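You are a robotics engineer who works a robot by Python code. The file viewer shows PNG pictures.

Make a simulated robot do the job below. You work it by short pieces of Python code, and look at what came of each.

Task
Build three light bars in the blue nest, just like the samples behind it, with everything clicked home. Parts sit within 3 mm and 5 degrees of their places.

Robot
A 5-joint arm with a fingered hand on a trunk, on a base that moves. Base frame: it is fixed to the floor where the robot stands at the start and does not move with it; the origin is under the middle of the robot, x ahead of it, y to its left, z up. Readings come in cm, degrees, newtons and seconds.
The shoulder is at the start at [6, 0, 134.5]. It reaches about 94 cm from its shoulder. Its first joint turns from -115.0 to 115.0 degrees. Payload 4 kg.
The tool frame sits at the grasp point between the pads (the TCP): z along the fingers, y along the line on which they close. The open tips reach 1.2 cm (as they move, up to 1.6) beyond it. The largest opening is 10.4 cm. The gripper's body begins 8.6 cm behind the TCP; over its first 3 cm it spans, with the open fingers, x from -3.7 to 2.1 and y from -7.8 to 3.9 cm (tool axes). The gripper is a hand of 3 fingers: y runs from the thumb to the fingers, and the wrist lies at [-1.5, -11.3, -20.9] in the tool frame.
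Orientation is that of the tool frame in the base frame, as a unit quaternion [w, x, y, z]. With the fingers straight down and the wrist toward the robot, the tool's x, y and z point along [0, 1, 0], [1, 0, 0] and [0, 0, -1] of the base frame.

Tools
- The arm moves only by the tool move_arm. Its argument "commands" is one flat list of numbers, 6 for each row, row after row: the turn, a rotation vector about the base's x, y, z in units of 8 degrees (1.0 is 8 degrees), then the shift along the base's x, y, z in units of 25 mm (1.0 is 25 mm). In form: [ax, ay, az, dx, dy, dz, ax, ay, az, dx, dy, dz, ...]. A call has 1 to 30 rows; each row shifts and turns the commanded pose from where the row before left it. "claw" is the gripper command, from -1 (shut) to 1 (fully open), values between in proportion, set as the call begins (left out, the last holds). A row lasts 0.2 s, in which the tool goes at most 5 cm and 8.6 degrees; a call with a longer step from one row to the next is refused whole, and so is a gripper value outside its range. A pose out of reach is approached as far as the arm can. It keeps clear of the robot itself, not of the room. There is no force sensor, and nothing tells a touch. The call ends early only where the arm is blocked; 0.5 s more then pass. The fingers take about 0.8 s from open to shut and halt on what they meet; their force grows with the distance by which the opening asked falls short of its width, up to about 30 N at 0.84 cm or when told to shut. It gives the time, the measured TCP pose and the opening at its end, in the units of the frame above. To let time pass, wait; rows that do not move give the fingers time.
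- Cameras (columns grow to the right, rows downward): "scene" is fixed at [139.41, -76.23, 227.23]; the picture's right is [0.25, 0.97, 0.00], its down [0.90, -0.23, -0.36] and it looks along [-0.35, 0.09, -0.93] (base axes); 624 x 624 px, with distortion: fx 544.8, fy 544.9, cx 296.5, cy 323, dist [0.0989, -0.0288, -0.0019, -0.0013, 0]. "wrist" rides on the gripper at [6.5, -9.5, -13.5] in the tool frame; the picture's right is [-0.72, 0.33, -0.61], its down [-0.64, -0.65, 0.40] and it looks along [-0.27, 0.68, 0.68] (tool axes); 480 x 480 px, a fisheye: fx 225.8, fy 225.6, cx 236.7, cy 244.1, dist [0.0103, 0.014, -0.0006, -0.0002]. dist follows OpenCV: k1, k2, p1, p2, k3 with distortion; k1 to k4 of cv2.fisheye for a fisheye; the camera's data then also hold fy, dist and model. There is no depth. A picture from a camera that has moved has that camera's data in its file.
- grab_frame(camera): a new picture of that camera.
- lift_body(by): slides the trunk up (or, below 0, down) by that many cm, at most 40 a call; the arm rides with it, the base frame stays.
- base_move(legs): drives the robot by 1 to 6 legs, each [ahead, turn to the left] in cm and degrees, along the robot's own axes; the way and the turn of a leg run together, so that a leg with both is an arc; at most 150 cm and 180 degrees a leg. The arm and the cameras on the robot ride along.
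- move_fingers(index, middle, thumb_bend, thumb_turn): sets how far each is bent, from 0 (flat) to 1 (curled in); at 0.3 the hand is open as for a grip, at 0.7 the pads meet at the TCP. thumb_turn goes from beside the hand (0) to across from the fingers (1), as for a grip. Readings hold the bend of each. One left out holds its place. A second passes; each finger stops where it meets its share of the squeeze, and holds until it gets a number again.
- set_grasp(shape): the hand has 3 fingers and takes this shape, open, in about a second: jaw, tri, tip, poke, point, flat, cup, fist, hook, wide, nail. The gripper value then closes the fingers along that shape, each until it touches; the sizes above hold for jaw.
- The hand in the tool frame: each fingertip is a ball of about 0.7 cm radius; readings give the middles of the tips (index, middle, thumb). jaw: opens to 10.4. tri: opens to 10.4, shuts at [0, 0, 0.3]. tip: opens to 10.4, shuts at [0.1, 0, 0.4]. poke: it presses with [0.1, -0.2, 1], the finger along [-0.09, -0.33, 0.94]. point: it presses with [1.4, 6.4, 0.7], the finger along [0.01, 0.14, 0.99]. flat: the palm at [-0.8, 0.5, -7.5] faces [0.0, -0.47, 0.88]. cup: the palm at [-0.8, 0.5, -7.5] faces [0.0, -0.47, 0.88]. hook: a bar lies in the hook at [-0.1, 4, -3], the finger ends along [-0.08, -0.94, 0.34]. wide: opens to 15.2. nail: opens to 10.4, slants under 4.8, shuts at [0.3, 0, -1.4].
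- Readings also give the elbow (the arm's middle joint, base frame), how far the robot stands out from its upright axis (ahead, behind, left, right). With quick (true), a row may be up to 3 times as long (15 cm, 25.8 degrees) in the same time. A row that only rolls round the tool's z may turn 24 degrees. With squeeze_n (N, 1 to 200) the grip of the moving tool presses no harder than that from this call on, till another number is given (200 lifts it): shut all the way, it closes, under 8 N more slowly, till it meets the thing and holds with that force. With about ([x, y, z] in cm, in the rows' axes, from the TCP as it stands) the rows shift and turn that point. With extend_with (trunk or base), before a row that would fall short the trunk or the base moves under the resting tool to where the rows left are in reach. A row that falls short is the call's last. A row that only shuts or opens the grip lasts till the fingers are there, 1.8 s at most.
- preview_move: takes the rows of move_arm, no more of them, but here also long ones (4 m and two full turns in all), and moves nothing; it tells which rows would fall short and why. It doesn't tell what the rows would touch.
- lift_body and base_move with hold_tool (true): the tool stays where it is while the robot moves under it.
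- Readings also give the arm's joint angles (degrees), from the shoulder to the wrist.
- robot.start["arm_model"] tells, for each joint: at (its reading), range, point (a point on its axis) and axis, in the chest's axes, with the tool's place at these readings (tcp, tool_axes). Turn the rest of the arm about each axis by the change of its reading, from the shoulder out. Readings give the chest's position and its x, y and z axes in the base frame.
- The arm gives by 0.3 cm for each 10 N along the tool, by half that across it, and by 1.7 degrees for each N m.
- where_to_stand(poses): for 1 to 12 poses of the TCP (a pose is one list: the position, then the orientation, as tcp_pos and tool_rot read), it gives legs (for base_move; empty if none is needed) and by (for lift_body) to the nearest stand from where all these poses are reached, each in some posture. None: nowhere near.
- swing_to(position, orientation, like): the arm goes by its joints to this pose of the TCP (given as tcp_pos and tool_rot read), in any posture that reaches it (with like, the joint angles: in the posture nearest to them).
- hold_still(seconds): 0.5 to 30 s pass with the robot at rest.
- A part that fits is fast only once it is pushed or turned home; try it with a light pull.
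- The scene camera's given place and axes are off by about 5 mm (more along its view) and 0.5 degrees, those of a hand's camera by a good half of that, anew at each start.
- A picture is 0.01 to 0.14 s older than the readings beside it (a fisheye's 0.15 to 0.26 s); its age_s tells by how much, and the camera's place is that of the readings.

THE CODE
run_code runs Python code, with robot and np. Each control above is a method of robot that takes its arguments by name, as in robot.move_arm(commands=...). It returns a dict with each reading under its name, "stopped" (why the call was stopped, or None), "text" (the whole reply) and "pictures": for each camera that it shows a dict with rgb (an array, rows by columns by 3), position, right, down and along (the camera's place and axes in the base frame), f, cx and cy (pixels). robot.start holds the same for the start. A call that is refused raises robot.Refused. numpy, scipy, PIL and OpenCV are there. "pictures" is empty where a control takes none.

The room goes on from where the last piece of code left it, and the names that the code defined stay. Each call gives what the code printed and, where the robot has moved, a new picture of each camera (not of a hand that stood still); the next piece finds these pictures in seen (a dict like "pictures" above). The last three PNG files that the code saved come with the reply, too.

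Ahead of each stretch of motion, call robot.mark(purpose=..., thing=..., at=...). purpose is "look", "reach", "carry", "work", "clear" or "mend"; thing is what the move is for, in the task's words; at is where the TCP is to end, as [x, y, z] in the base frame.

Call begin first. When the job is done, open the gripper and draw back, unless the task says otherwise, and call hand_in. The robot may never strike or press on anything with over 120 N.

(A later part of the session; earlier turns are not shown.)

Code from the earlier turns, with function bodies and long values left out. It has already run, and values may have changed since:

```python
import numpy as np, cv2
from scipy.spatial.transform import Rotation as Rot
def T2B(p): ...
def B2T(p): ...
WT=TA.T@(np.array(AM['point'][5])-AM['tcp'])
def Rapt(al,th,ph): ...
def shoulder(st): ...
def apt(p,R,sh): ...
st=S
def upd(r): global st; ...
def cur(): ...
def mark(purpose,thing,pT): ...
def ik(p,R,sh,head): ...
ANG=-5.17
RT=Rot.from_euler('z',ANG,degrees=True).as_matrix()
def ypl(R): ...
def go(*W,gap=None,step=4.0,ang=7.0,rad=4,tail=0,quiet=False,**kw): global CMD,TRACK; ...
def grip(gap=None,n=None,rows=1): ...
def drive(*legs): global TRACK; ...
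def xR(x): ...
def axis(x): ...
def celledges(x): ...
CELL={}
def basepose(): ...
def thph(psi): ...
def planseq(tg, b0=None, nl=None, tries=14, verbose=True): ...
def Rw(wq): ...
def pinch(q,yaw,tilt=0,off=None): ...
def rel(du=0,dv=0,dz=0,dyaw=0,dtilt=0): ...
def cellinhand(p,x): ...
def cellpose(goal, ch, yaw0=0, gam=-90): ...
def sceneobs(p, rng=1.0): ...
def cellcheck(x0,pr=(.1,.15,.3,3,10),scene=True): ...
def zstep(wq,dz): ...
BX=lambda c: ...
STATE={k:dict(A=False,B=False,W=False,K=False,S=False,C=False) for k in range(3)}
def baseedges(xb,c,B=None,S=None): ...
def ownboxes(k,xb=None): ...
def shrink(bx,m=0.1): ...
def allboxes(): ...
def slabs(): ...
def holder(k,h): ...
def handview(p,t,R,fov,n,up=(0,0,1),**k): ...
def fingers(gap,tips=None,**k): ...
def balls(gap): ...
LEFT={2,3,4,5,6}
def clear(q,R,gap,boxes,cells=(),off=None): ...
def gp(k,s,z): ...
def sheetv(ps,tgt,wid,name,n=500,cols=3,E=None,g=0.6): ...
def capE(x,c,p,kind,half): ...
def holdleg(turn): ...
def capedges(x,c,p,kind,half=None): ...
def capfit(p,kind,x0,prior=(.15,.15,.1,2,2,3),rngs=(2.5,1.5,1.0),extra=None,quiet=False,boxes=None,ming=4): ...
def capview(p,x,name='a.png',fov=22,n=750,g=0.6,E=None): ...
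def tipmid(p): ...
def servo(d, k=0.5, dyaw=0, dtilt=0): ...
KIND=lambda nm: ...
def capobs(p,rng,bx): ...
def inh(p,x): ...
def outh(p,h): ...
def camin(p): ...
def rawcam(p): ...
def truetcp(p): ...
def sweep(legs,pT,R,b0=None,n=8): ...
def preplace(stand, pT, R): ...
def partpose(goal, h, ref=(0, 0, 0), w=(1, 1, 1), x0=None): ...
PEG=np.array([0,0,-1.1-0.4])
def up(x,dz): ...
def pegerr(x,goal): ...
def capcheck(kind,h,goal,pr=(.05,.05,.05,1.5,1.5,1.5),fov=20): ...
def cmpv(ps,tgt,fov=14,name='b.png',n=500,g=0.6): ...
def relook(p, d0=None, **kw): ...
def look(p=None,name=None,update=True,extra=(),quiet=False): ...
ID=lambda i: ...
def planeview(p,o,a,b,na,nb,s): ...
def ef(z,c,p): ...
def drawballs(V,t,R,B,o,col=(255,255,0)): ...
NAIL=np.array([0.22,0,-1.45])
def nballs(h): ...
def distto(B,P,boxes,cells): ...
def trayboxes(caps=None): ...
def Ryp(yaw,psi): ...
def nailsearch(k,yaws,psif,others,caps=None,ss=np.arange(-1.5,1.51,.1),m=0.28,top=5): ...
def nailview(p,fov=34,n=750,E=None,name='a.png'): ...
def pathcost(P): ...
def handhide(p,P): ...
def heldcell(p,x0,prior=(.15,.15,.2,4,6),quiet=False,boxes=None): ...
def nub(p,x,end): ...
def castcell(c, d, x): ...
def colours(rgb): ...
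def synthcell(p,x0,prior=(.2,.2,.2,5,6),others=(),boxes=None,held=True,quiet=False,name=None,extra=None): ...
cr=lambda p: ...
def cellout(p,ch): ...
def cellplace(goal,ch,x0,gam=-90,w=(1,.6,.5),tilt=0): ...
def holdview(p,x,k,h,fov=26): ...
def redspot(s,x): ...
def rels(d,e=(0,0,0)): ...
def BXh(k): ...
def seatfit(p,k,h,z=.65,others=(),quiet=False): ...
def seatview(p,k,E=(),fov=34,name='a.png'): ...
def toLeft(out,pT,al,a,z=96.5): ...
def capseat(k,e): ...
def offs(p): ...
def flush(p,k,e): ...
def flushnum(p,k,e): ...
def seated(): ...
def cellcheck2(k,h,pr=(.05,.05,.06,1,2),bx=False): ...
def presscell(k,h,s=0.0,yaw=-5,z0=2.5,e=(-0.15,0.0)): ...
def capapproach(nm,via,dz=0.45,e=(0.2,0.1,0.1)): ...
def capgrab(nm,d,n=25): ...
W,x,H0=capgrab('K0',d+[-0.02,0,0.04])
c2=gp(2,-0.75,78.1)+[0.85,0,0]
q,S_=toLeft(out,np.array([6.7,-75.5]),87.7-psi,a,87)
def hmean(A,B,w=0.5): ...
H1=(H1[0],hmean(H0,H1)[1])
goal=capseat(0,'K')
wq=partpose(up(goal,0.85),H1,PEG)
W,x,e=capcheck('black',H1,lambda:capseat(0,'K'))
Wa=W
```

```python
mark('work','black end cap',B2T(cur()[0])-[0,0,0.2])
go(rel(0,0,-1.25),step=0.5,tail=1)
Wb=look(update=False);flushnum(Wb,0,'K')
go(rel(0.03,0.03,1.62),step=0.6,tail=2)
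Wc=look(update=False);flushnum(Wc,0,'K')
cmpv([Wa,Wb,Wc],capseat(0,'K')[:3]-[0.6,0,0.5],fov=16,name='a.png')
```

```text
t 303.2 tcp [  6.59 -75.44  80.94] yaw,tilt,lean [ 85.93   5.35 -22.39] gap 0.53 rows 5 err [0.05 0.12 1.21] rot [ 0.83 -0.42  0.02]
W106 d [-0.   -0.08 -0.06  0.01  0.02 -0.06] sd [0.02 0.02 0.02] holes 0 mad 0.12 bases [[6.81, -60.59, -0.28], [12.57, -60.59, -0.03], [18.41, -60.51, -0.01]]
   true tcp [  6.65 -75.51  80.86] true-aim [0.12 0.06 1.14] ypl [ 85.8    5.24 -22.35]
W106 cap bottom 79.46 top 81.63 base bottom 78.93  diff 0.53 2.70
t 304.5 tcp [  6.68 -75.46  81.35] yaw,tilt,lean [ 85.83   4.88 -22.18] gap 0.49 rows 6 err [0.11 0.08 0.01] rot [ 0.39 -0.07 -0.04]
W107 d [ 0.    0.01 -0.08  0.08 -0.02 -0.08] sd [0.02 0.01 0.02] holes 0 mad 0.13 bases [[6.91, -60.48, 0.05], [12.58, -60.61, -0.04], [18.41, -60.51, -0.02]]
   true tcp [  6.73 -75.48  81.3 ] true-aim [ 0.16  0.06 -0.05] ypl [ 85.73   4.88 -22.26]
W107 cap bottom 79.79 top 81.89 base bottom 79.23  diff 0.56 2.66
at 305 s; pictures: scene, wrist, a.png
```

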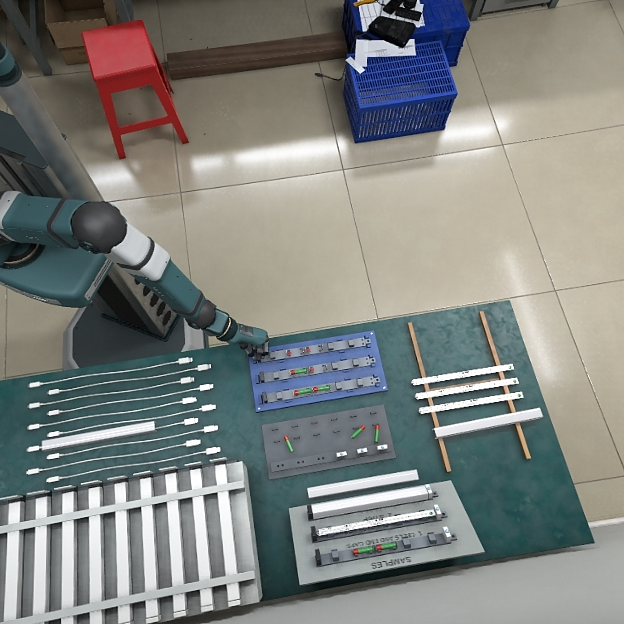

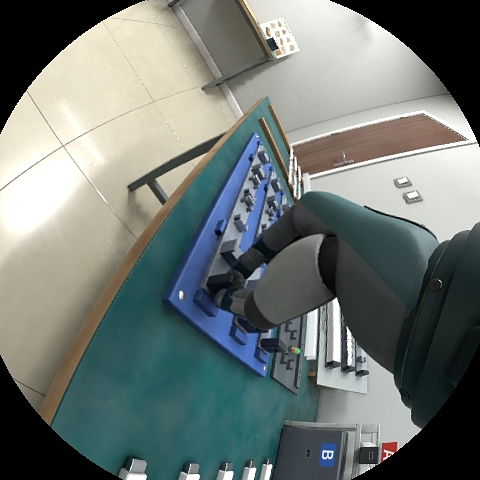

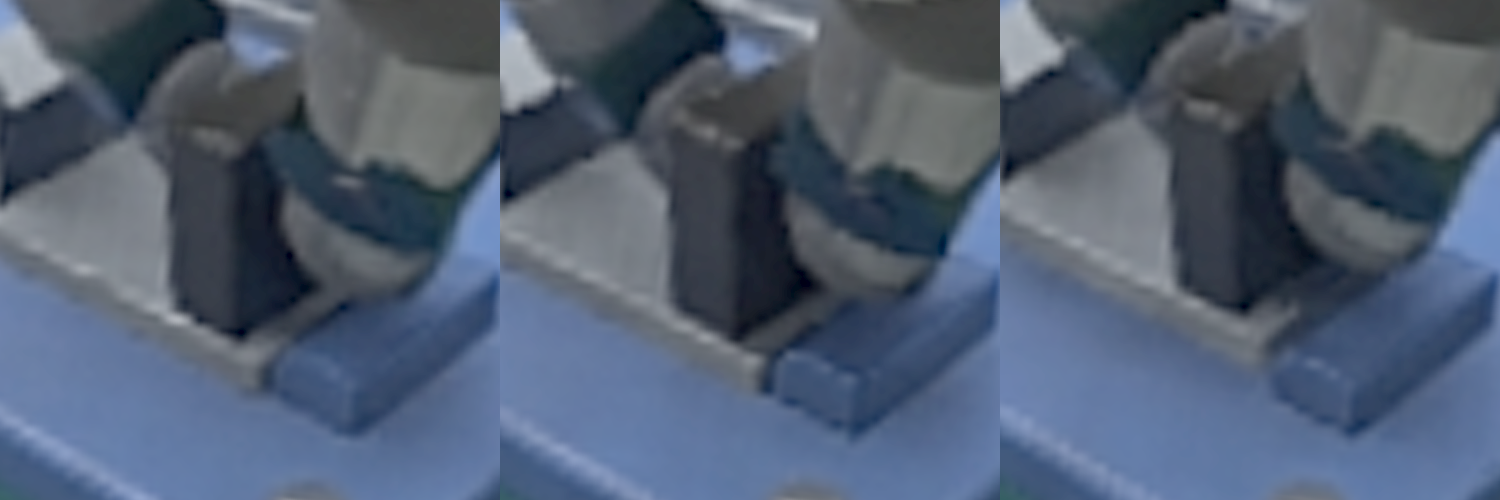

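```python
go(rel(-0.05,-0.03,-0.38),step=0.5,quiet=True)
mark('clear','black end cap',B2T(cur()[0])+[0,0,5])
grip(2.2)
go(rel(0,0,5.3),quiet=True)
th,ph=thph(30);print(th,ph,thph(210))
R0=Rapt(150,th,ph);R1=Rapt(-30,-th,ph-180);print(np.abs(R0-R1).max())
for k in(0,1):
  pT=holder(k,'A')+[0,0.7,-0.4];w=pT+R1@WT;print('wrist',w)
  for shz in(112,118.5,125,132):
    print(k,shz,[(s,None if (q:=ik(T2B(pT),RT@R1,T2B(np.r_[w[:2]-s*np.array([np.cos(np.radians(-30)),np.sin(np.radians(-30))]),shz]),-95)) is None else q.round(0).tolist()) for s in(45,50,55,60,64)])
```

```text
t 306.3 tcp [  6.57 -75.62  80.81] [ 85.92   4.74 -22.19] gap 2.42 bend [0.61, 0.95, 0.61, 1.0] tips [[0.05, 1.88, 0.44], [-0.85, -0.33, -4.98], [0.05, -1.96, 0.31]]
44.021492180733574 38.761058173089616 (np.float64(-44.021492180733574), np.float64(-141.23894182691038))
5.551115123125783e-17
wrist [ 18.17 -66.77  98.52]
0 112 [(45, [-60.0, 51.0, 108.0, 65.0, 141.0]), (50, [-60.0, 56.0, 97.0, 72.0, 141.0]), (55, [-60.0, 61.0, 84.0, 79.0, 141.0]), (60, [-60.0, 67.0, 69.0, 88.0, 141.0]), (64, [-60.0, 75.0, 53.0, 96.0, 141.0])]
0 118.5 [(45, [-60.0, 61.0, 103.0, 60.0, 141.0]), (50, [-60.0, 65.0, 91.0, 68.0, 141.0]), (55, [-60.0, 70.0, 78.0, 76.0, 141.0]), (60, [-60.0, 77.0, 62.0, 85.0, 141.0]), (64, [-60.0, 85.0, 45.0, 95.0, 141.0])]
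0 125 [(45, [-60.0, 71.0, 95.0, 57.0, 141.0]), (50, [-60.0, 75.0, 84.0, 65.0, 141.0]), (55, [-60.0, 80.0, 70.0, 74.0, 141.0]), (60, [-60.0, 87.0, 52.0, 85.0, 141.0]), (64, [-60.0, 99.0, 27.0, 99.0, 141.0])]
0 132 [(45, [-60.0, 83.0, 85.0, 56.0, 141.0]), (50, [-60.0, 86.0, 73.0, 64.0, 141.0]), (55, [-60.0, 92.0, 58.0, 74.0, 141.0]), (60, [-60.0, 103.0, 33.0, 89.0, 141.0]), (64, None)]
wrist [ 23.93 -66.78  98.52]
1 112 [(45, [-60.0, 51.0, 108.0, 65.0, 141.0]), (50, [-60.0, 56.0, 97.0, 72.0, 141.0]), (55, [-60.0, 61.0, 84.0, 79.0, 141.0]), (60, [-60.0, 67.0, 69.0, 88.0, 141.0]), (64, [-60.0, 75.0, 53.0, 96.0, 141.0])]
1 118.5 [(45, [-60.0, 61.0, 103.0, 60.0, 141.0]), (50, [-60.0, 65.0, 91.0, 68.0, 141.0]), (55, [-60.0, 70.0, 78.0, 76.0, 141.0]), (60, [-60.0, 77.0, 62.0, 85.0, 141.0]), (64, [-60.0, 85.0, 45.0, 95.0, 141.0])]
1 125 [(45, [-60.0, 71.0, 95.0, 57.0, 141.0]), (50, [-60.0, 75.0, 84.0, 65.0, 141.0]), (55, [-60.0, 80.0, 70.0, 74.0, 141.0]), (60, [-60.0, 87.0, 52.0, 85.0, 141.0]), (64, [-60.0, 99.0, 27.0, 99.0, 141.0])]
1 132 [(45, [-60.0, 83.0, 85.0, 56.0, 141.0]), (50, [-60.0, 86.0, 73.0, 64.0, 141.0]), (55, [-60.0, 92.0, 58.0, 74.0, 141.0]), (60, [-60.0, 103.0, 33.0, 89.0, 141.0]), (64, None)]
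at 307 s; pictures: scene, wrist
```

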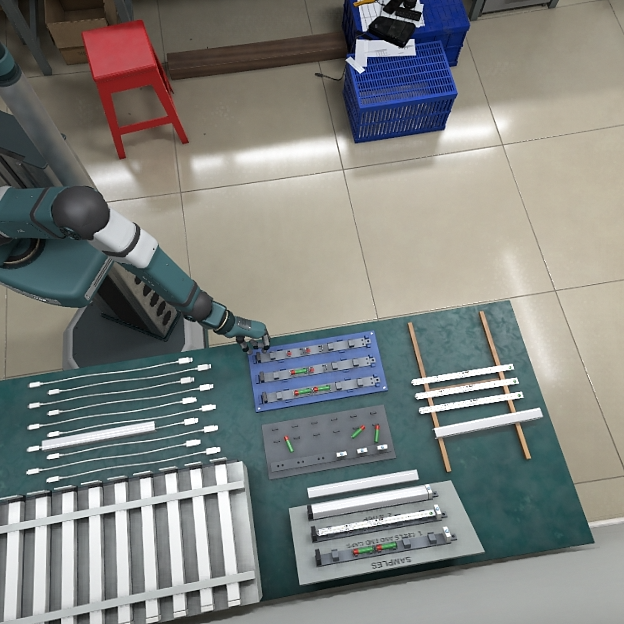

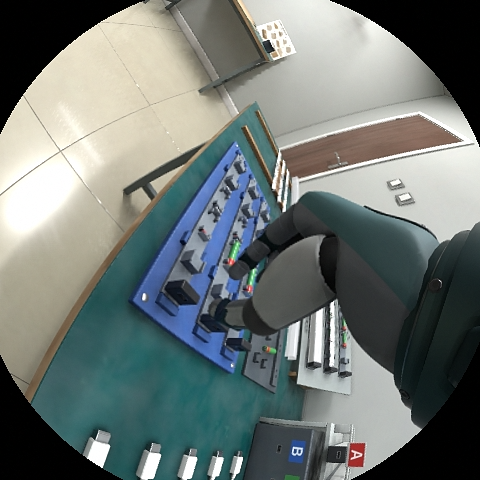

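```python
q=gp(2,-0.7,80.9);mark('reach','cell',q-[0,0,3])
upd(robot.set_grasp(shape='nail'))
out=planseq([(c2,89,31,(33,63.3))],nl=[1],tries=4)
print(sweep(out[0][0],B2T(cur()[0]),RT.T@cur()[1]).round(1)[-1])
drive(*out[0][0])
W=look();x=capfit(W,'black',capseat(0,'K'),prior=(.05,.05,.2,2,2,2))
wq=pinch(q,89,0,off=NAIL);print(wq,ik(T2B(np.array(wq[:3])-[0,0,1.6]),RT@Rw(wq),shoulder(st),st['robot x, y, heading'][2]))
```

```text
cost 26.4
  legs [[15.5, 2.7]] stand [ -14.69 -132.86  -29.24] al 58 off -0.62 s 63.7 q 87 pen 1.91
[ 17.6 -81.9  12.6  25.9   1.9]
t 310.5 tcpT [ 17.56 -82.01  86.14] al,th,ph,off [64.09 46.56 31.09  0.12] gap 9.5 shT [  -9.24 -136.08  118.51] head -29.63 q [-93.4, 51.7, 0.0, 106.1, 0.0, -24.3, -31.1]
W108 d [-0.13 -0.27  0.21 -0.08 -0.1  -0.17] sd [0.02 0.02 0.02] holes 0 mad 0.09 bases [[6.81, -60.57, -0.23], [12.57, -60.49, -0.03], [18.41, -60.49, 0.01]]
   true tcp [ 17.63 -82.24  86.35] true-aim [-0.01 -0.19  0.18] ypl [ 88.44   4.6  -22.19]
cap [  6.71 -75.6   80.7   -0.3    0.61  88.63] sd [0.01 0.04 0.05 1.31 1.37 1.22] n 54 mad 0.20
[np.float64(33.13660624895984), np.float64(-70.88798229320129), np.float64(79.70981132264845), np.float64(44.70595613916645), np.float64(40.416715201614295)] [-87.45  85.95  43.75   5.61 -40.42]
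at 319 s; pictures: scene, wrist
```

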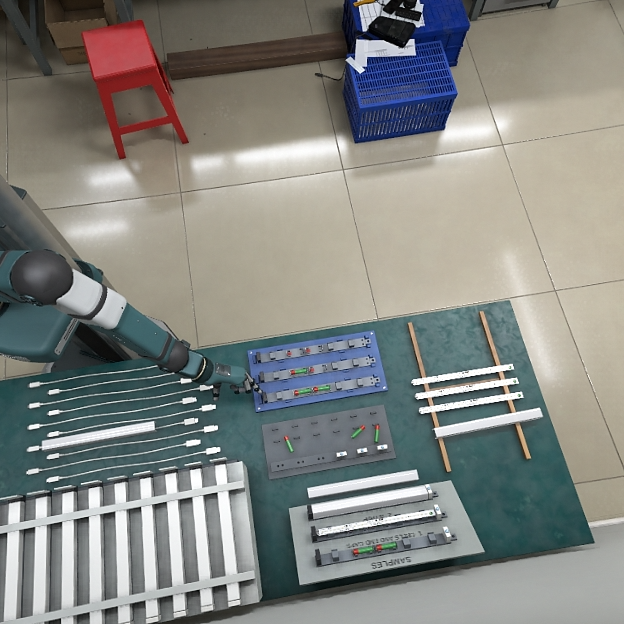

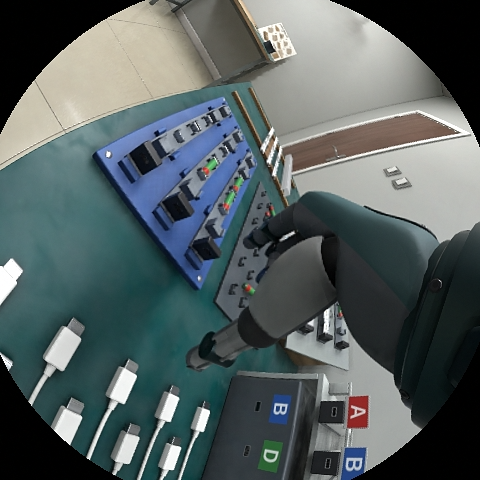

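```python
wq=pinch(q+[-0.05,0.2,-0.1],89,0,off=NAIL)
go([25,-75,85.5,wq[3],wq[4]],zstep(wq,2.5),wq,gap=2.3,rad=3,tail=2,squeeze_n=30)
W=look();xc=synthcell(W,CELL[2],prior=(.08,.08,.03,2,1),held=True);nailview(W,E=celledges(CELL[2]));print(tipmid(W),gp(2,-.7,79.3),st['fingertips'])
```

```text
t 329.2 tcp [ 33.02 -70.75  79.76] yaw,tilt,lean [ 89.    -0.17 -27.  ] gap 2.15 rows 9 err [-0.06 -0.06  0.15] rot [-0.17  0.02 -0.  ]
W109 d [ 0.02 -0.11 -0.05  0.02 -0.03 -0.17] sd [0.   0.01 0.02] holes 0 mad 0.10 bases [[6.82, -60.55, -0.24], [12.6, -60.49, -0.08], [18.44, -60.49, -0.07]]
   true tcp [ 33.16 -70.82  79.73] true-aim [ 0.07 -0.14  0.13] ypl [ 88.84  -0.12 -26.97]
cell [ 31.6  -71.09  79.14 192.91  -1.43] sd [0.03 0.02 0.02 0.42 0.51]
[ 32.27 -70.82  80.94] [ 32.28 -70.87  79.3 ] [[0.29, 1.73, -1.43], [-0.89, -0.35, -4.84], [0.19, -1.76, -1.52]]
at 329 s; pictures: scene, wrist, a.png
```

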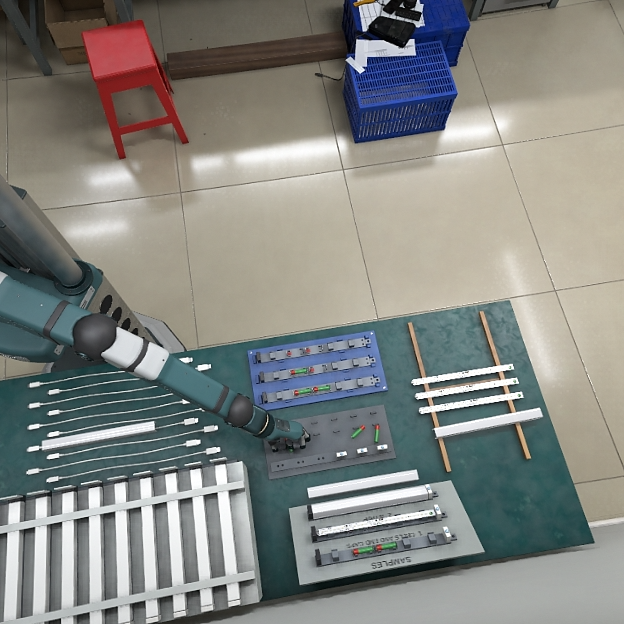

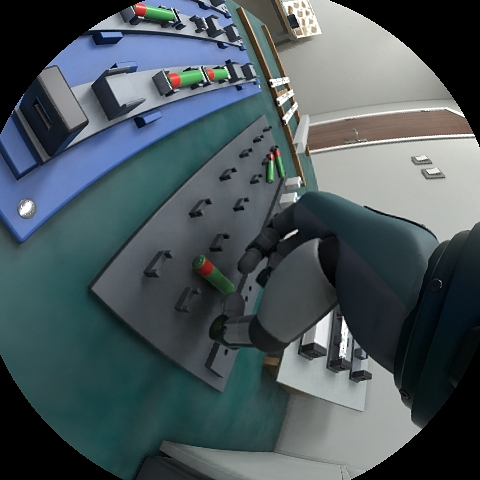

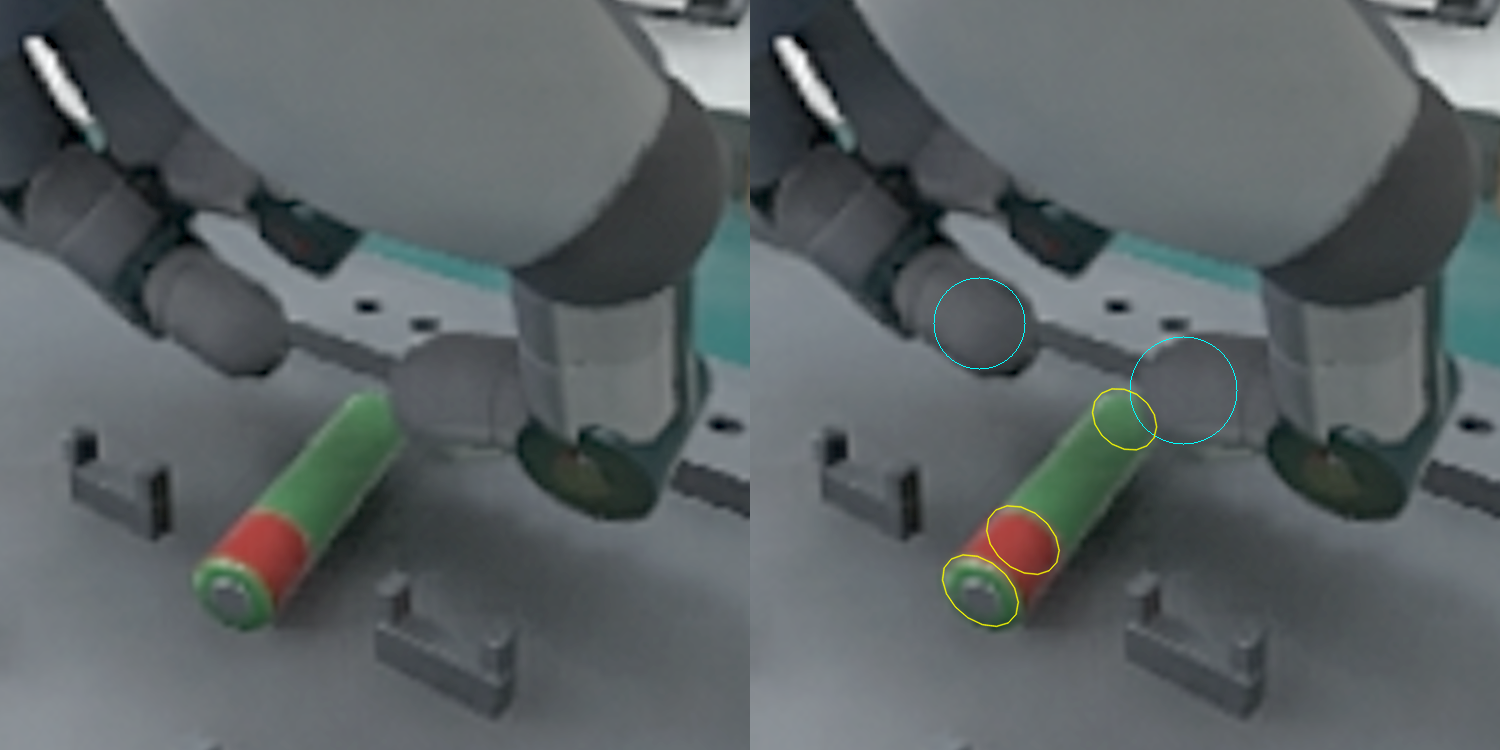

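```python
def nailgrab(k,d,s,yaw):
    w1=rel(*d);go(zstep(w1,1.0),w1,step=0.8,tail=1,rad=0.4)
    W=look(quiet=True);print(tipmid(W),offs(W))
    go(rel(0,0,0.08),gap=0,squeeze_n=6,tail=3,quiet=True);grip(n=6)
    W=look();gm=yaw+90*np.sign(np.sin(np.radians(CELL[k][3]-yaw)));x0=np.r_[tipmid(W)[:2]-s*np.array([np.cos(np.radians(gm)),np.sin(np.radians(gm))]),79.13,gm,0]
    xc=synthcell(W,x0,prior=(.25,.2,.03,8,1),others=[CELL[j] for j in LEFT if j!=k]);nailview(W,E=celledges(xc),fov=28);print(tipmid(W),st['fingertips']);return W,xc
W,xc=nailgrab(2,[0.0,-0.03,-1.58],-0.7,89)
```

```text
t 330.1 tcp [ 33.13 -70.41  78.16] yaw,tilt,lean [ 88.94   0.08 -26.98] gap 2.37 rows 4 err [0.05 0.3  0.13] rot [ 0.08  0.09 -0.06]
[ 32.37 -70.69  79.49] [0.12 0.05 0.24]
t 332.1 tcp [ 33.12 -70.61  78.31] [ 88.86   0.22 -26.97] gap 0.59 bend [0.76, 0.96, 0.5, 1.0] tips [[0.37, 0.72, -1.38], [-0.92, -0.42, -5.14], [0.32, -1.4, -1.51]]
W111 d [-0.07 -0.17 -0.04 -0.01 -0.05 -0.2 ] sd [0.   0.01 0.01] holes 0 mad 0.10 bases [[6.83, -60.55, -0.26], [12.62, -60.48, -0.1], [18.46, -60.47, -0.15]]
   true tcp [ 33.21 -70.63  78.34] true-aim [0.12 0.08 0.24] ypl [ 88.76   0.17 -27.06]
cell [ 31.66 -71.02  79.11 178.89  -1.38] sd [0.03 0.03 0.02 0.65 0.55]
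[ 32.24 -70.96  79.47] [[0.37, 0.72, -1.38], [-0.92, -0.42, -5.14], [0.32, -1.4, -1.51]]
at 332 s; pictures: scene, wrist, a.png
```

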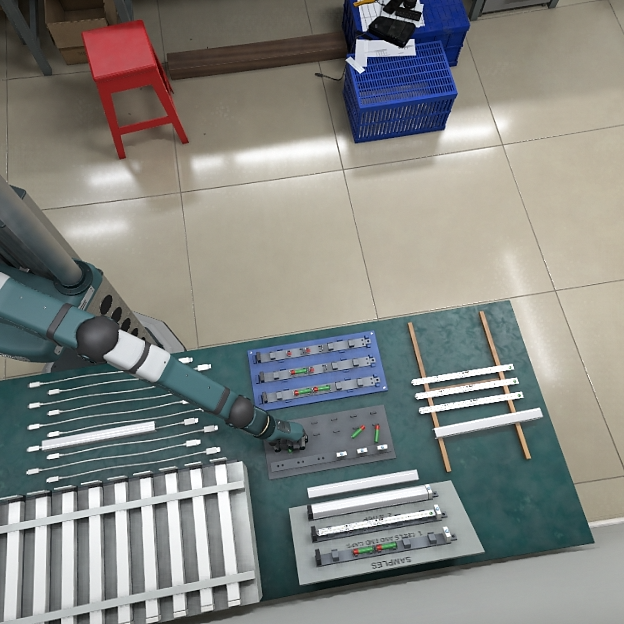

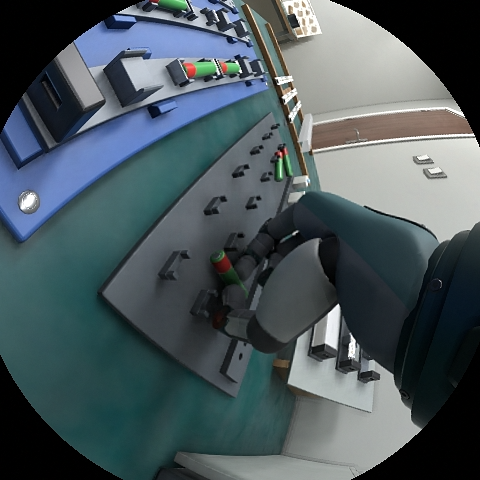

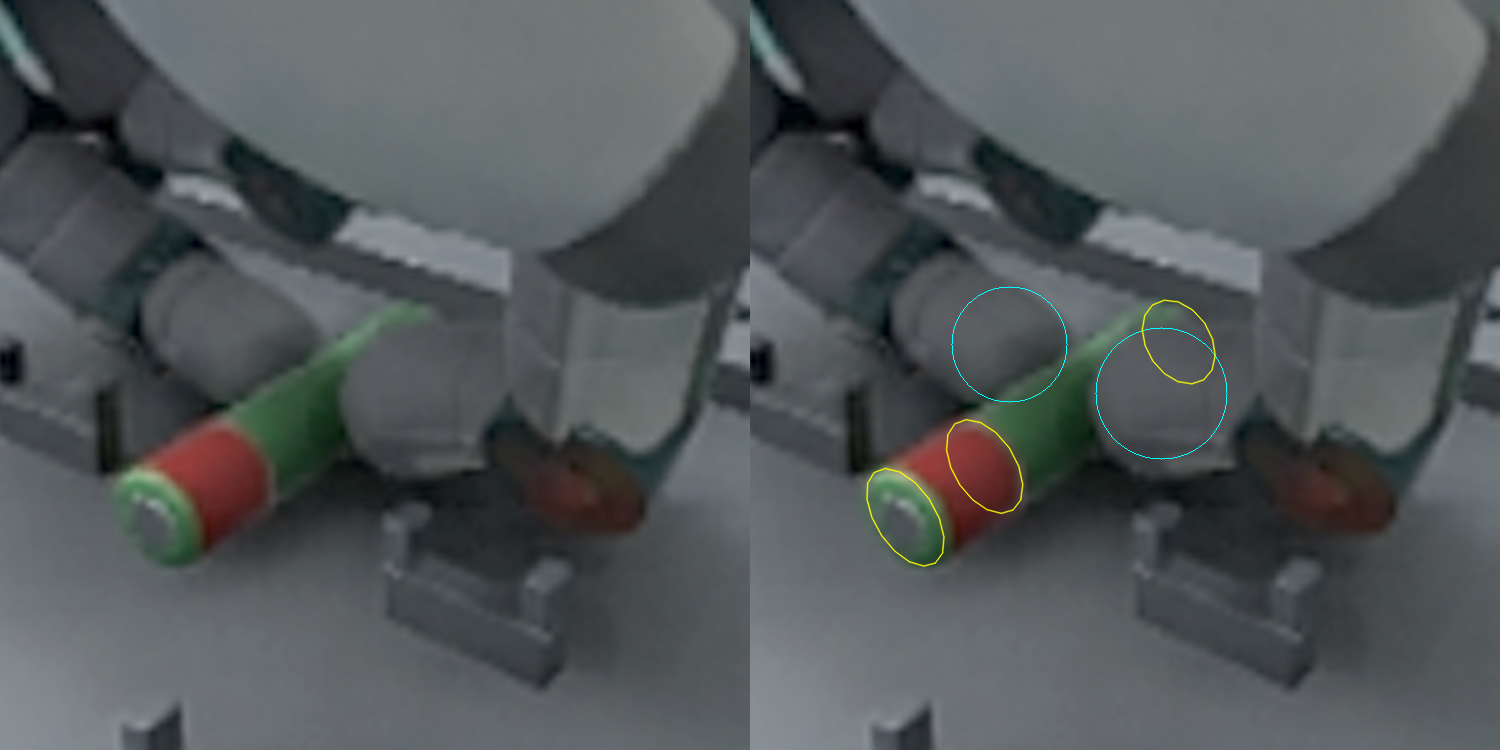

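```python
CH=cellinhand(W,xc);print(CH);LEFT.discard(2)
mark('carry','cell',holder(1,'A'))
w0=rel();go(zstep(w0,3.4),step=0.8,tail=2)
W=look();xc=synthcell(W,cellout(W,CH),prior=(.08,.08,.15,3,8));nailview(W,E=celledges(xc),fov=28);CH1=cellinhand(W,xc);print(CH1,st['fingertips'])
a=apt(*cur(),shoulder(st));psi=ypl(cur()[1])[0]-(a[0]-ANG);print(a,psi)
hq=holder(1,'A')+[-0.3,1.5,0.3]
out=planseq([(hq,180,180+psi,(45,60)),([36.8,-57.6,81.0],0,29),([18.4,-45.5,81.4],89,29)],nl=[2,1,2],tries=10)
af=[a[0],-a[1],a[2]-180]
q,S_=toLeft(out,hq,-psi,af,89);print(S_.round(0).tolist())
```

```text
(array([ 1.02, -0.42, -1.38]), array([ 0.9 , -0.  , -0.43]))
t 333.9 tcp [ 33.18 -70.78  81.61] yaw,tilt,lean [ 88.92  -0.03 -27.1 ] gap 0.58 rows 8 err [ 0.09 -0.06  0.11] rot [-0.03 -0.01 -0.08]
W112 d [-0.01 -0.24  0.04 -0.07 -0.08 -0.18] sd [0.01 0.02 0.01] holes 0 mad 0.11 bases [[6.83, -60.57, -0.26], [12.6, -60.5, -0.14], [18.45, -60.49, -0.13]]
   true tcp [ 33.29 -70.9   81.6 ] true-aim [ 0.2  -0.18  0.09] ypl [ 88.75  -0.02 -27.13]
cell [ 31.92 -71.32  82.23 175.74  -7.86] sd [0.04 0.03 0.03 0.72 0.69]
(array([ 0.92, -0.45, -1.18]), array([ 0.94,  0.05, -0.33])) [[0.48, 0.64, -1.26], [-0.9, -0.4, -5.26], [0.28, -1.53, -1.52]]
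[52.69 44.67 40.32 -0.08] 31.059929838280304
cost 229.3
  legs [[-27.5, -61.8], [-81.1, 3.9]] stand [-28.11 -29.37 -87.56] al -31 off 0.04 s 60.1 q 56 pen 0.01
  legs [[-14.9, 1.1]] stand [-28.88 -14.53 -86.47] al -29 off 0.18 s 61.6 q 57 pen 0.05
  legs [[58.0, -3.0], [22.4, 60.4]] stand [-15.88 -90.86 -29.07] al 60 off -0.06 s 42.8 q 89 pen 0.03
[  31.38 -114.31   89.  ] max u 31.2 [-0.68 22.23  4.75]
[[31.0, -114.0, -1.0, 28.0, 5.0], [30.0, -119.0, -0.0, 33.0, 5.0], [29.0, -123.0, -0.0, 38.0, 5.0], [27.0, -127.0, -0.0, 44.0, 5.0], [25.0, -131.0, 1.0, 49.0, 5.0], [22.0, -134.0, 2.0, 55.0, 5.0], [19.0, -137.0, 2.0, 59.0, 5.0], [15.0, -140.0, 5.0, 63.0, 5.0], [11.0, -142.0, 10.0, 67.0, 5.0], [11.0, -131.0, 10.0, 58.0, 5.0], [12.0, -121.0, 9.0, 49.0, 5.0], [12.0, -110.0, 9.0, 41.0, 5.0], [12.0, -100.0, 8.0, 34.0, 5.0], [12.0, -89.0, 8.0, 28.0, 5.0], [13.0, -79.0, 8.0, 24.0, 5.0], [12.0, -68.0, 9.0, 22.0, 5.0], [12.0, -58.0, 15.0, 22.0, 5.0]]
at 334 s; pictures: scene, wrist, a.png
```

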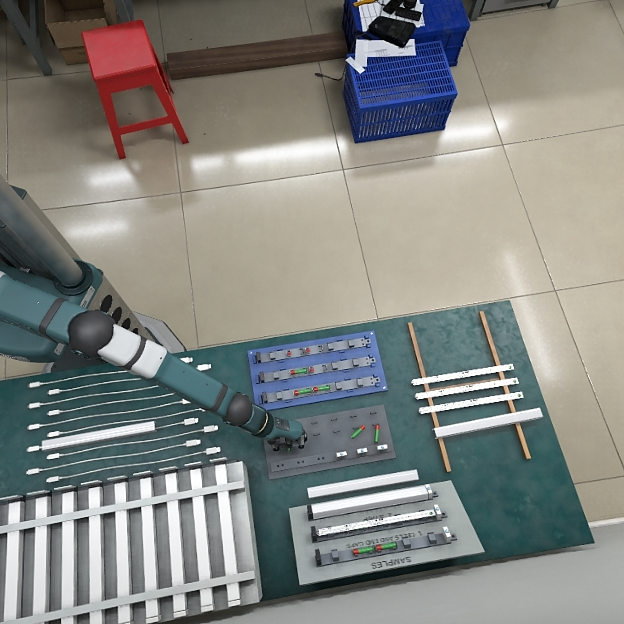

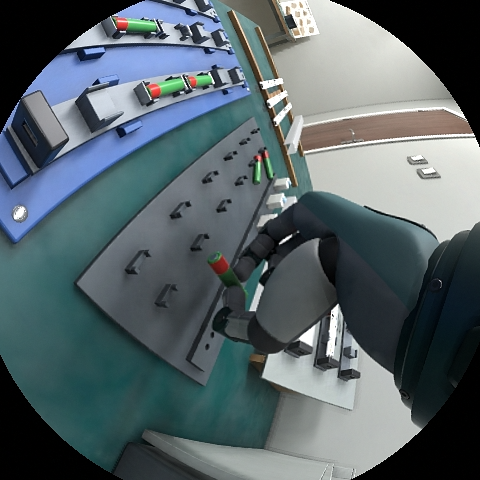

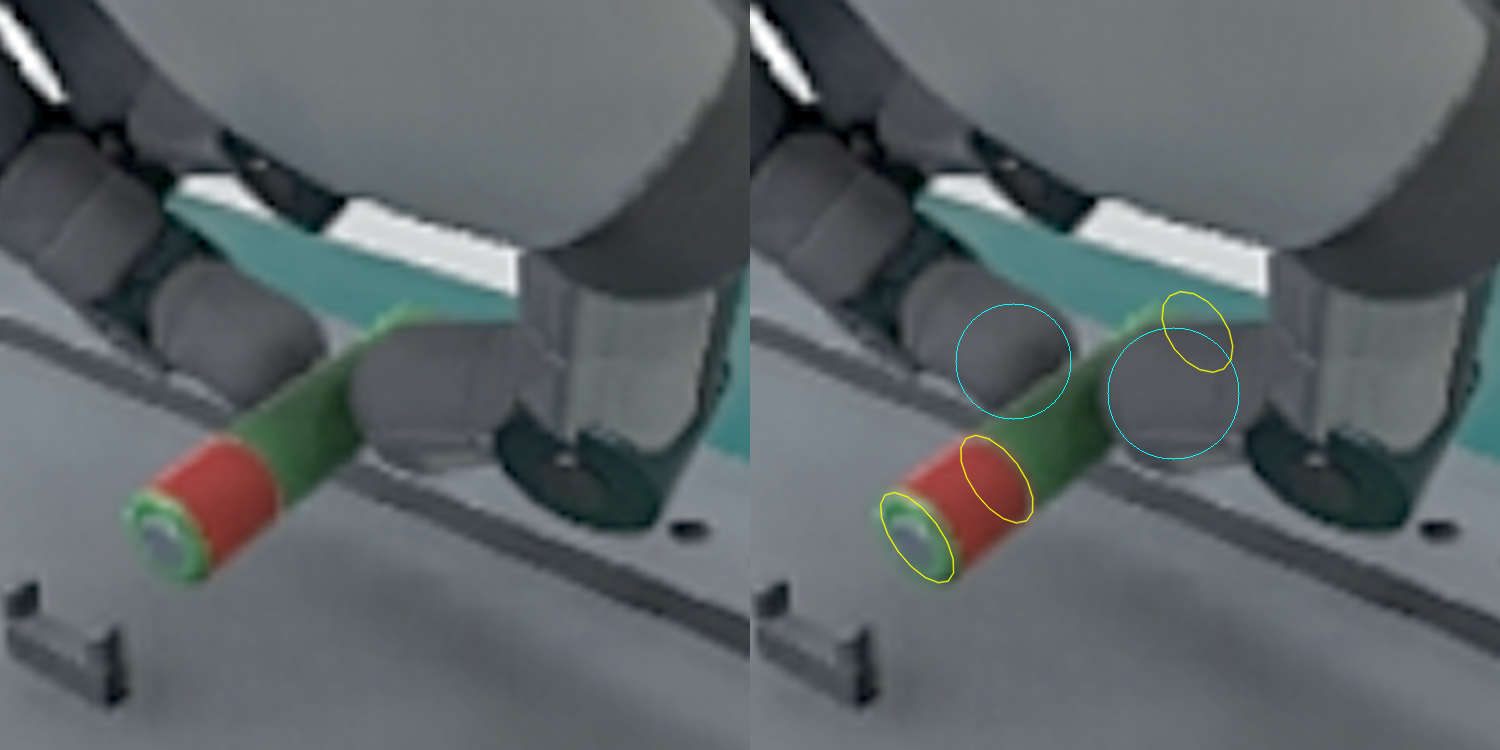

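```python
CH=((CH[0]+CH1[0])/2,np.array([0.925,0.02,-0.375]));psi=25.5
out=planseq([(hq,180,180+psi,(45,58)),([36.8,-57.6,81.0],0,29),([18.4,-45.5,81.4],89,29)],nl=[2,1,2],tries=10)
stand=out[0][1];al=-15;h=np.radians(stand[2]);sh=stand[:2]+6*np.array([np.cos(h),np.sin(h)]);w=np.r_[sh+36*np.array([np.cos(np.radians(al)),np.sin(np.radians(al))]),0]
pT=w-Rapt(al,a[1],a[2])@WT;print(pT)
q,S_=toLeft(out,pT,al,a,87);print(S_.round(0).tolist());assert S_[:,2:].min()>2
p0=B2T(cur()[0])
go([p0[0]-3,p0[1]-3,86,a[1],a[2]],[q[0],q[1],87,a[1],a[2]],step=4,ang=6,rad=4)
assert st['finger_gap']>0.35
drive(*out[0][0]);print(basepose())
W=look();xc=synthcell(W,cellout(W,CH),prior=(.06,.06,.08,1.5,3),others=seated());nailview(W,E=celledges(xc),fov=28);print(cellinhand(W,xc),st['fingertips'])
```

```text
cost 228.4
  legs [[-25.8, -58.1], [-78.8, -2.4]] stand [-28.75 -33.32 -90.19] al -26 off 0.02 s 58.1 q 65 pen 0.01
  legs [[-19.0, 1.7]] stand [-28.97 -14.34 -88.47] al -29 off 0.17 s 61.9 q 59 pen 0.03
  legs [[58.7, 0.9], [22.0, 58.5]] stand [-15.88 -90.86 -29.07] al 60 off -0.06 s 42.8 q 89 pen 0.03
[ 19.18 -53.34 -19.31]
[  26.49 -101.36   87.  ] max u 28.3 [ 2.22 23.81  2.75]
[[27.0, -101.0, 4.0, 25.0, 3.0], [28.0, -105.0, 3.0, 27.0, 3.0], [28.0, -109.0, 2.0, 30.0, 3.0], [28.0, -113.0, 2.0, 33.0, 3.0], [28.0, -117.0, 3.0, 36.0, 3.0], [27.0, -120.0, 4.0, 39.0, 3.0], [26.0, -124.0, 5.0, 42.0, 3.0], [24.0, -127.0, 7.0, 45.0, 3.0], [21.0, -130.0, 9.0, 48.0, 3.0], [21.0, -121.0, 9.0, 41.0, 3.0], [21.0, -111.0, 10.0, 34.0, 3.0], [20.0, -102.0, 10.0, 28.0, 3.0], [20.0, -92.0, 10.0, 25.0, 3.0], [20.0, -82.0, 11.0, 24.0, 3.0], [19.0, -73.0, 15.0, 24.0, 3.0], [19.0, -63.0, 23.0, 24.0, 3.0], [19.0, -54.0, 32.0, 24.0, 3.0]]
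t 336.5 tcp [  26.56 -101.42   87.18] yaw,tilt,lean [ 76.68  -0.03 -27.2 ] gap 0.46 rows 10 err [ 0.07 -0.06  0.18] rot [-0.07 -0.14  0.09]
t 343.3 tcpT [ 19.14 -55.49  87.15] al,th,ph,off [-15.96  44.75  40.49   0.27] gap 0.45 shT [-28.33 -40.84 118.44] head -90.53 q [-74.6, 42.9, 0.0, 127.1, 0.0, -34.6, -40.5]
[-28.08 -34.76 -90.53]
W113 d [ 0.    0.23  0.05 -0.19 -0.1  -0.03] sd [0.01 0.01 0.01] holes 6 mad 0.08 bases [[6.8, -60.59, -0.26], [12.59, -60.47, -0.04], [18.42, -60.48, 0.01]]
   true tcp [ 19.26 -55.1   87.3 ] true-aim [0.06 0.26 0.1 ] ypl [ 15.49   0.03 -27.31]
cell [ 18.4  -53.87  87.94 104.62 -11.42] sd [0.03 0.02 0.03 0.64 0.67]
(array([ 0.96, -0.49, -1.22]), array([ 0.96,  0.01, -0.27])) [[0.48, 0.64, -1.26], [-0.89, -0.41, -5.48], [0.28, -1.53, -1.52]]
at 343 s; pictures: scene, wrist, a.png
```

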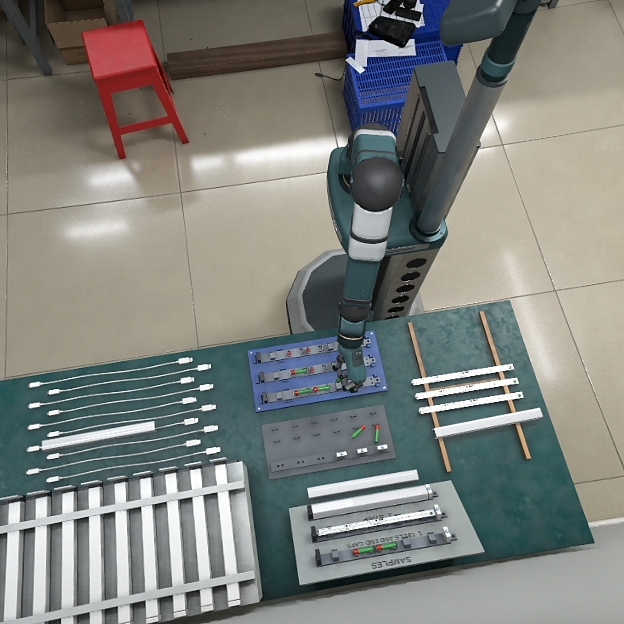

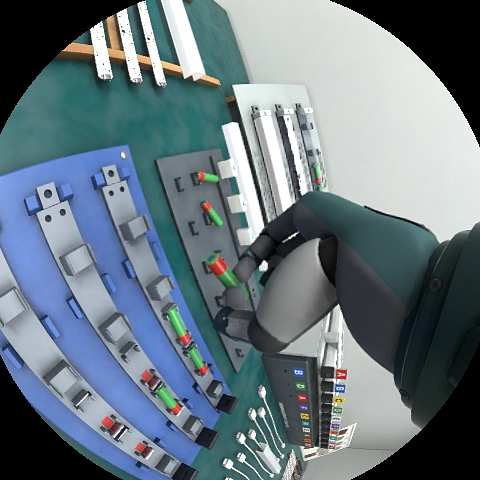

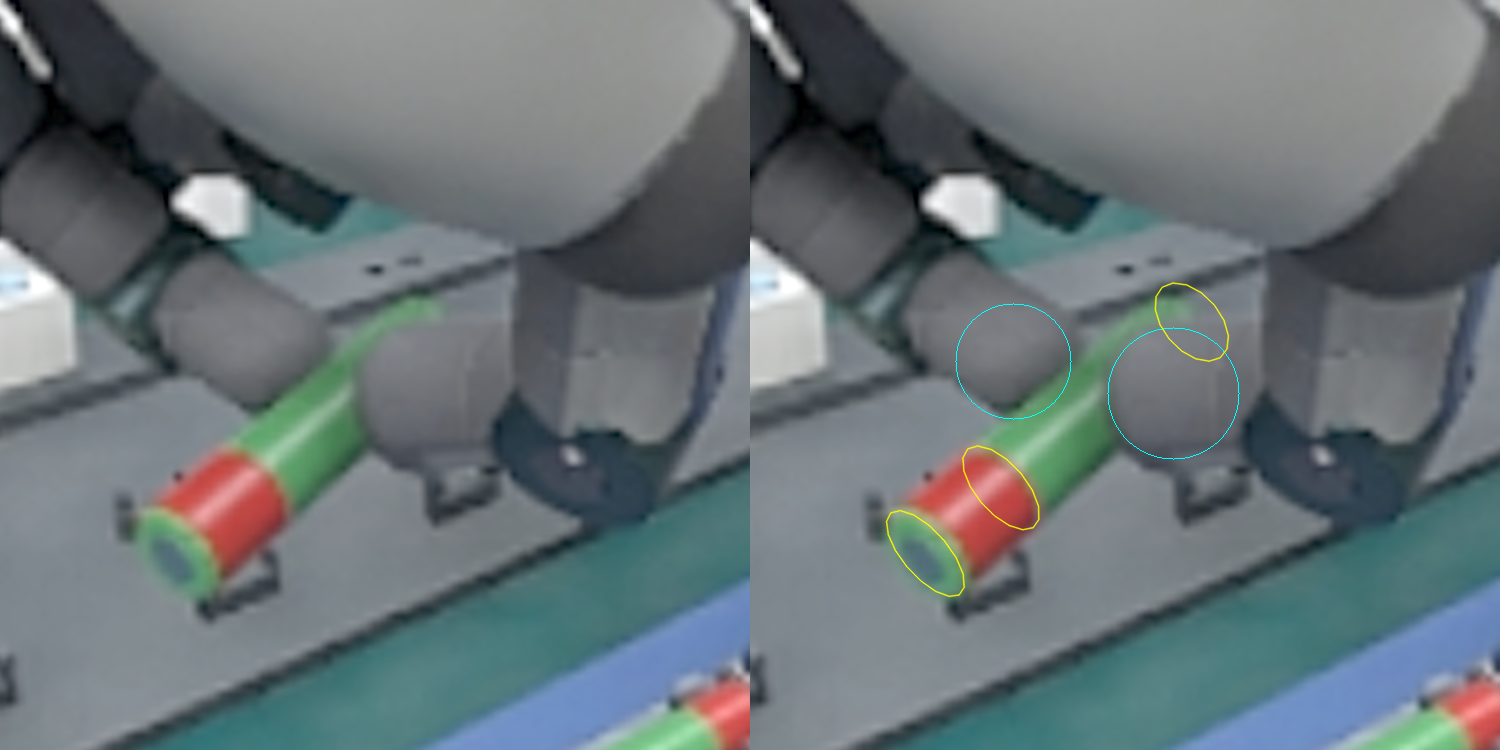

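```python
CH=(np.array([0.97,-0.48,-1.22]),np.array([0.96,0.015,-0.28]))
g=holder(1,'A');wq=cellplace(g+[0,0.0,3.0],CH,[-42,-146],w=(1,.35,.5));print(wq)
p0=B2T(cur()[0])
go([16.5,-57,87.5,0,-50],[wq[0]+.3,wq[1],86,wq[3]+3,wq[4]+6],wq,step=3,ang=8,rad=2,tail=2)
W=look();xc=synthcell(W,cellout(W,CH),prior=(.06,.06,.08,1.5,4),others=seated());holdview(W,xc,1,'A',30);print(cellinhand(W,xc),st['fingertips'])
```

```text
yaw, pitch, tilt off [-0.44 -3.43 -0.85]
[np.float64(12.123151486916338), np.float64(-58.353078100288485), np.float64(81.60094623882037), np.float64(-40.46410913222559), np.float64(-148.740101722637)]
t 350.1 tcp [ 12.11 -58.38  81.53] yaw,tilt,lean [-179.62   -1.06  -19.69] gap 0.45 rows 31 err [-0.01 -0.02 -0.07] rot [ 0.01 -0.21  0.01]
W114 d [ 0.   -0.31 -0.01 -0.01 -0.03  0.  ] sd [0.01 0.01 0.01] holes 6 mad 0.09 bases [[6.81, -60.56, -0.23], [12.59, -60.54, -0.01], [18.43, -60.58, 0.02]]
   true tcp [ 12.29 -58.54  81.56] true-aim [ 0.13 -0.19 -0.04] ypl [-179.61   -0.97  -19.8 ]
cell [ 12.76 -59.71  82.22 -93.51 -13.07] sd [0.03 0.03 0.03 0.7  0.81]
cell - holder [ 0.17 -0.01  2.79] yaw,pitch [-93.51 -13.07] gap 0.45
(array([ 0.89, -0.48, -1.01]), array([ 0.99,  0.07, -0.12])) [[0.48, 0.64, -1.26], [-0.89, -0.41, -5.48], [0.28, -1.53, -1.52]]
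at 350 s; pictures: scene, wrist, a.png
```

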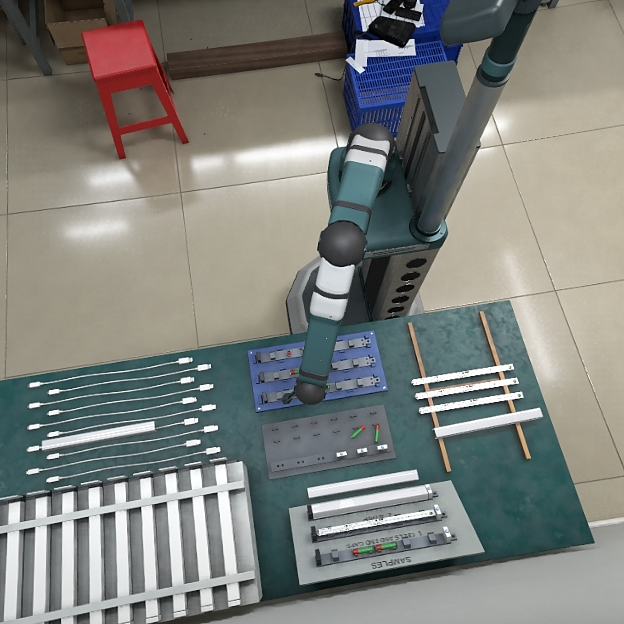

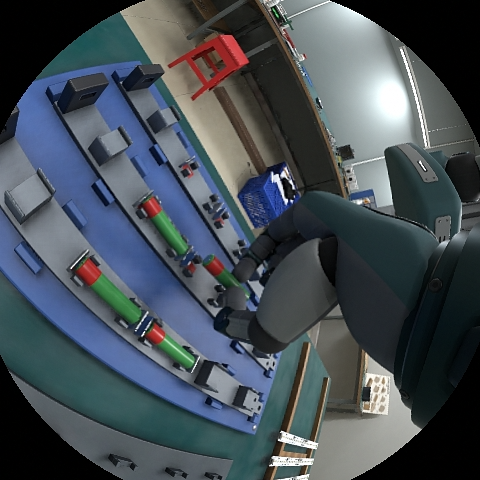

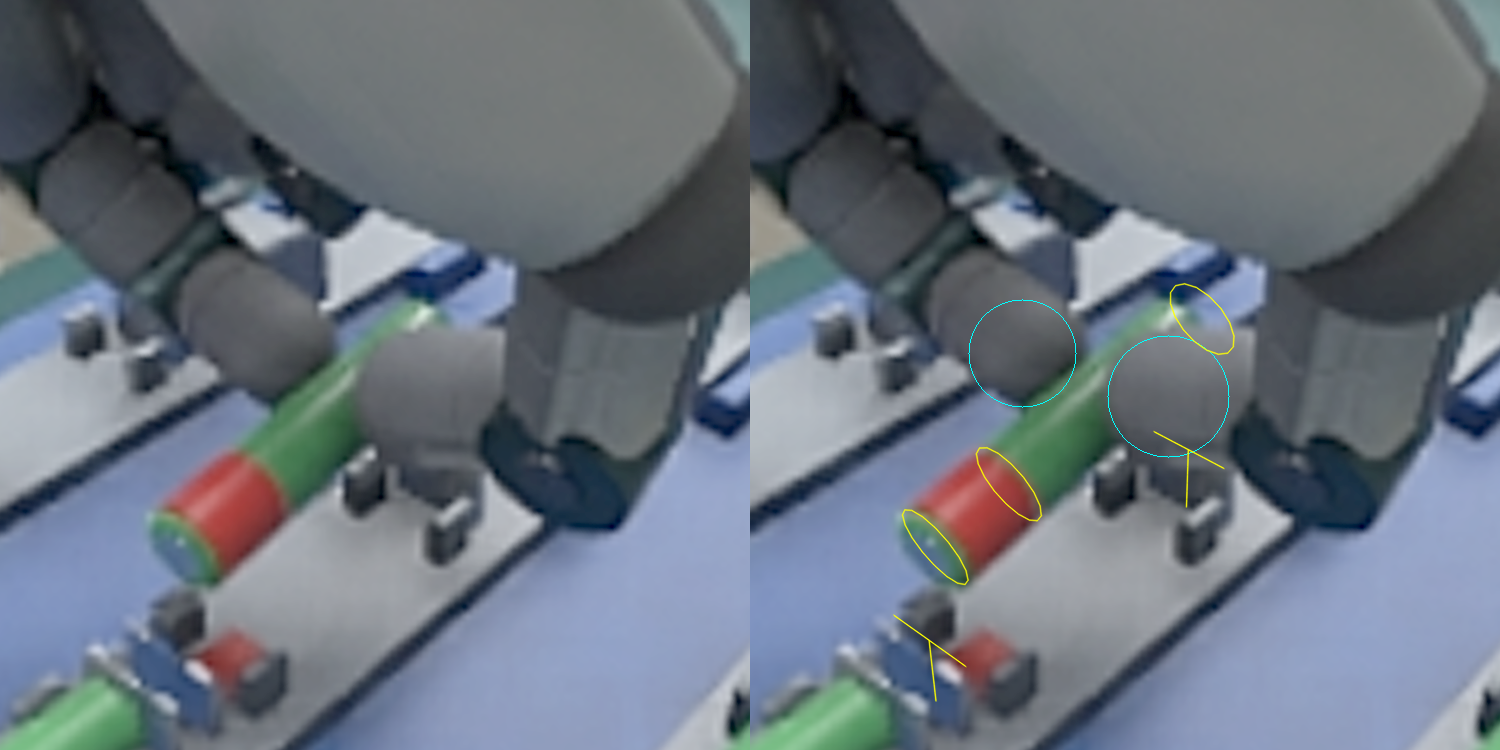

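```python
def pivotfit(p,Q,s,ax,boxes=None,sq=(.03,.05,.06)):
    t,R=truetcp(p);x0=cellout(p,(Q+s*ax,ax))
    ex=lambda z:np.r_[(R.T@(z[:3]-s*axis(z)-t)-Q)/sq,(R[:,1]@axis(z)-ax[1])/0.008]
    x=synthcell(p,x0,prior=(1,1,1,10,10),others=seated(),boxes=boxes,extra=ex,quiet=True);ch=cellinhand(p,x);print(p['id'],x,'pivot',ch[0]-s*ch[1],'axis',ch[1]);return x
Q=np.array([0.5,-0.46,-1.05]);ax=np.array([0.96,0.01,-0.28])
for i in ('W112','W113'): pivotfit(ID(i),Q,0.6,ax)
xc=pivotfit(W,Q,0.6,ax);holdview(W,xc,1,'A',30)
```

```text
W112 [ 31.83 -71.33  82.24 177.93  -5.81] pivot [ 0.44 -0.48 -1.02] axis [ 0.93  0.01 -0.36]
W113 [ 18.38 -53.85  87.94 105.22 -10.74] pivot [ 0.41 -0.51 -1.06] axis [ 0.96  0.   -0.29]
W114 [ 12.79 -59.82  82.24 -90.44  -9.68] pivot [ 0.39 -0.52 -0.96] axis [ 0.98  0.02 -0.18]
cell - holder [ 0.2  -0.12  2.81] yaw,pitch [-90.44  -9.68] gap 0.45
at 350 s; pictures: a.png
```

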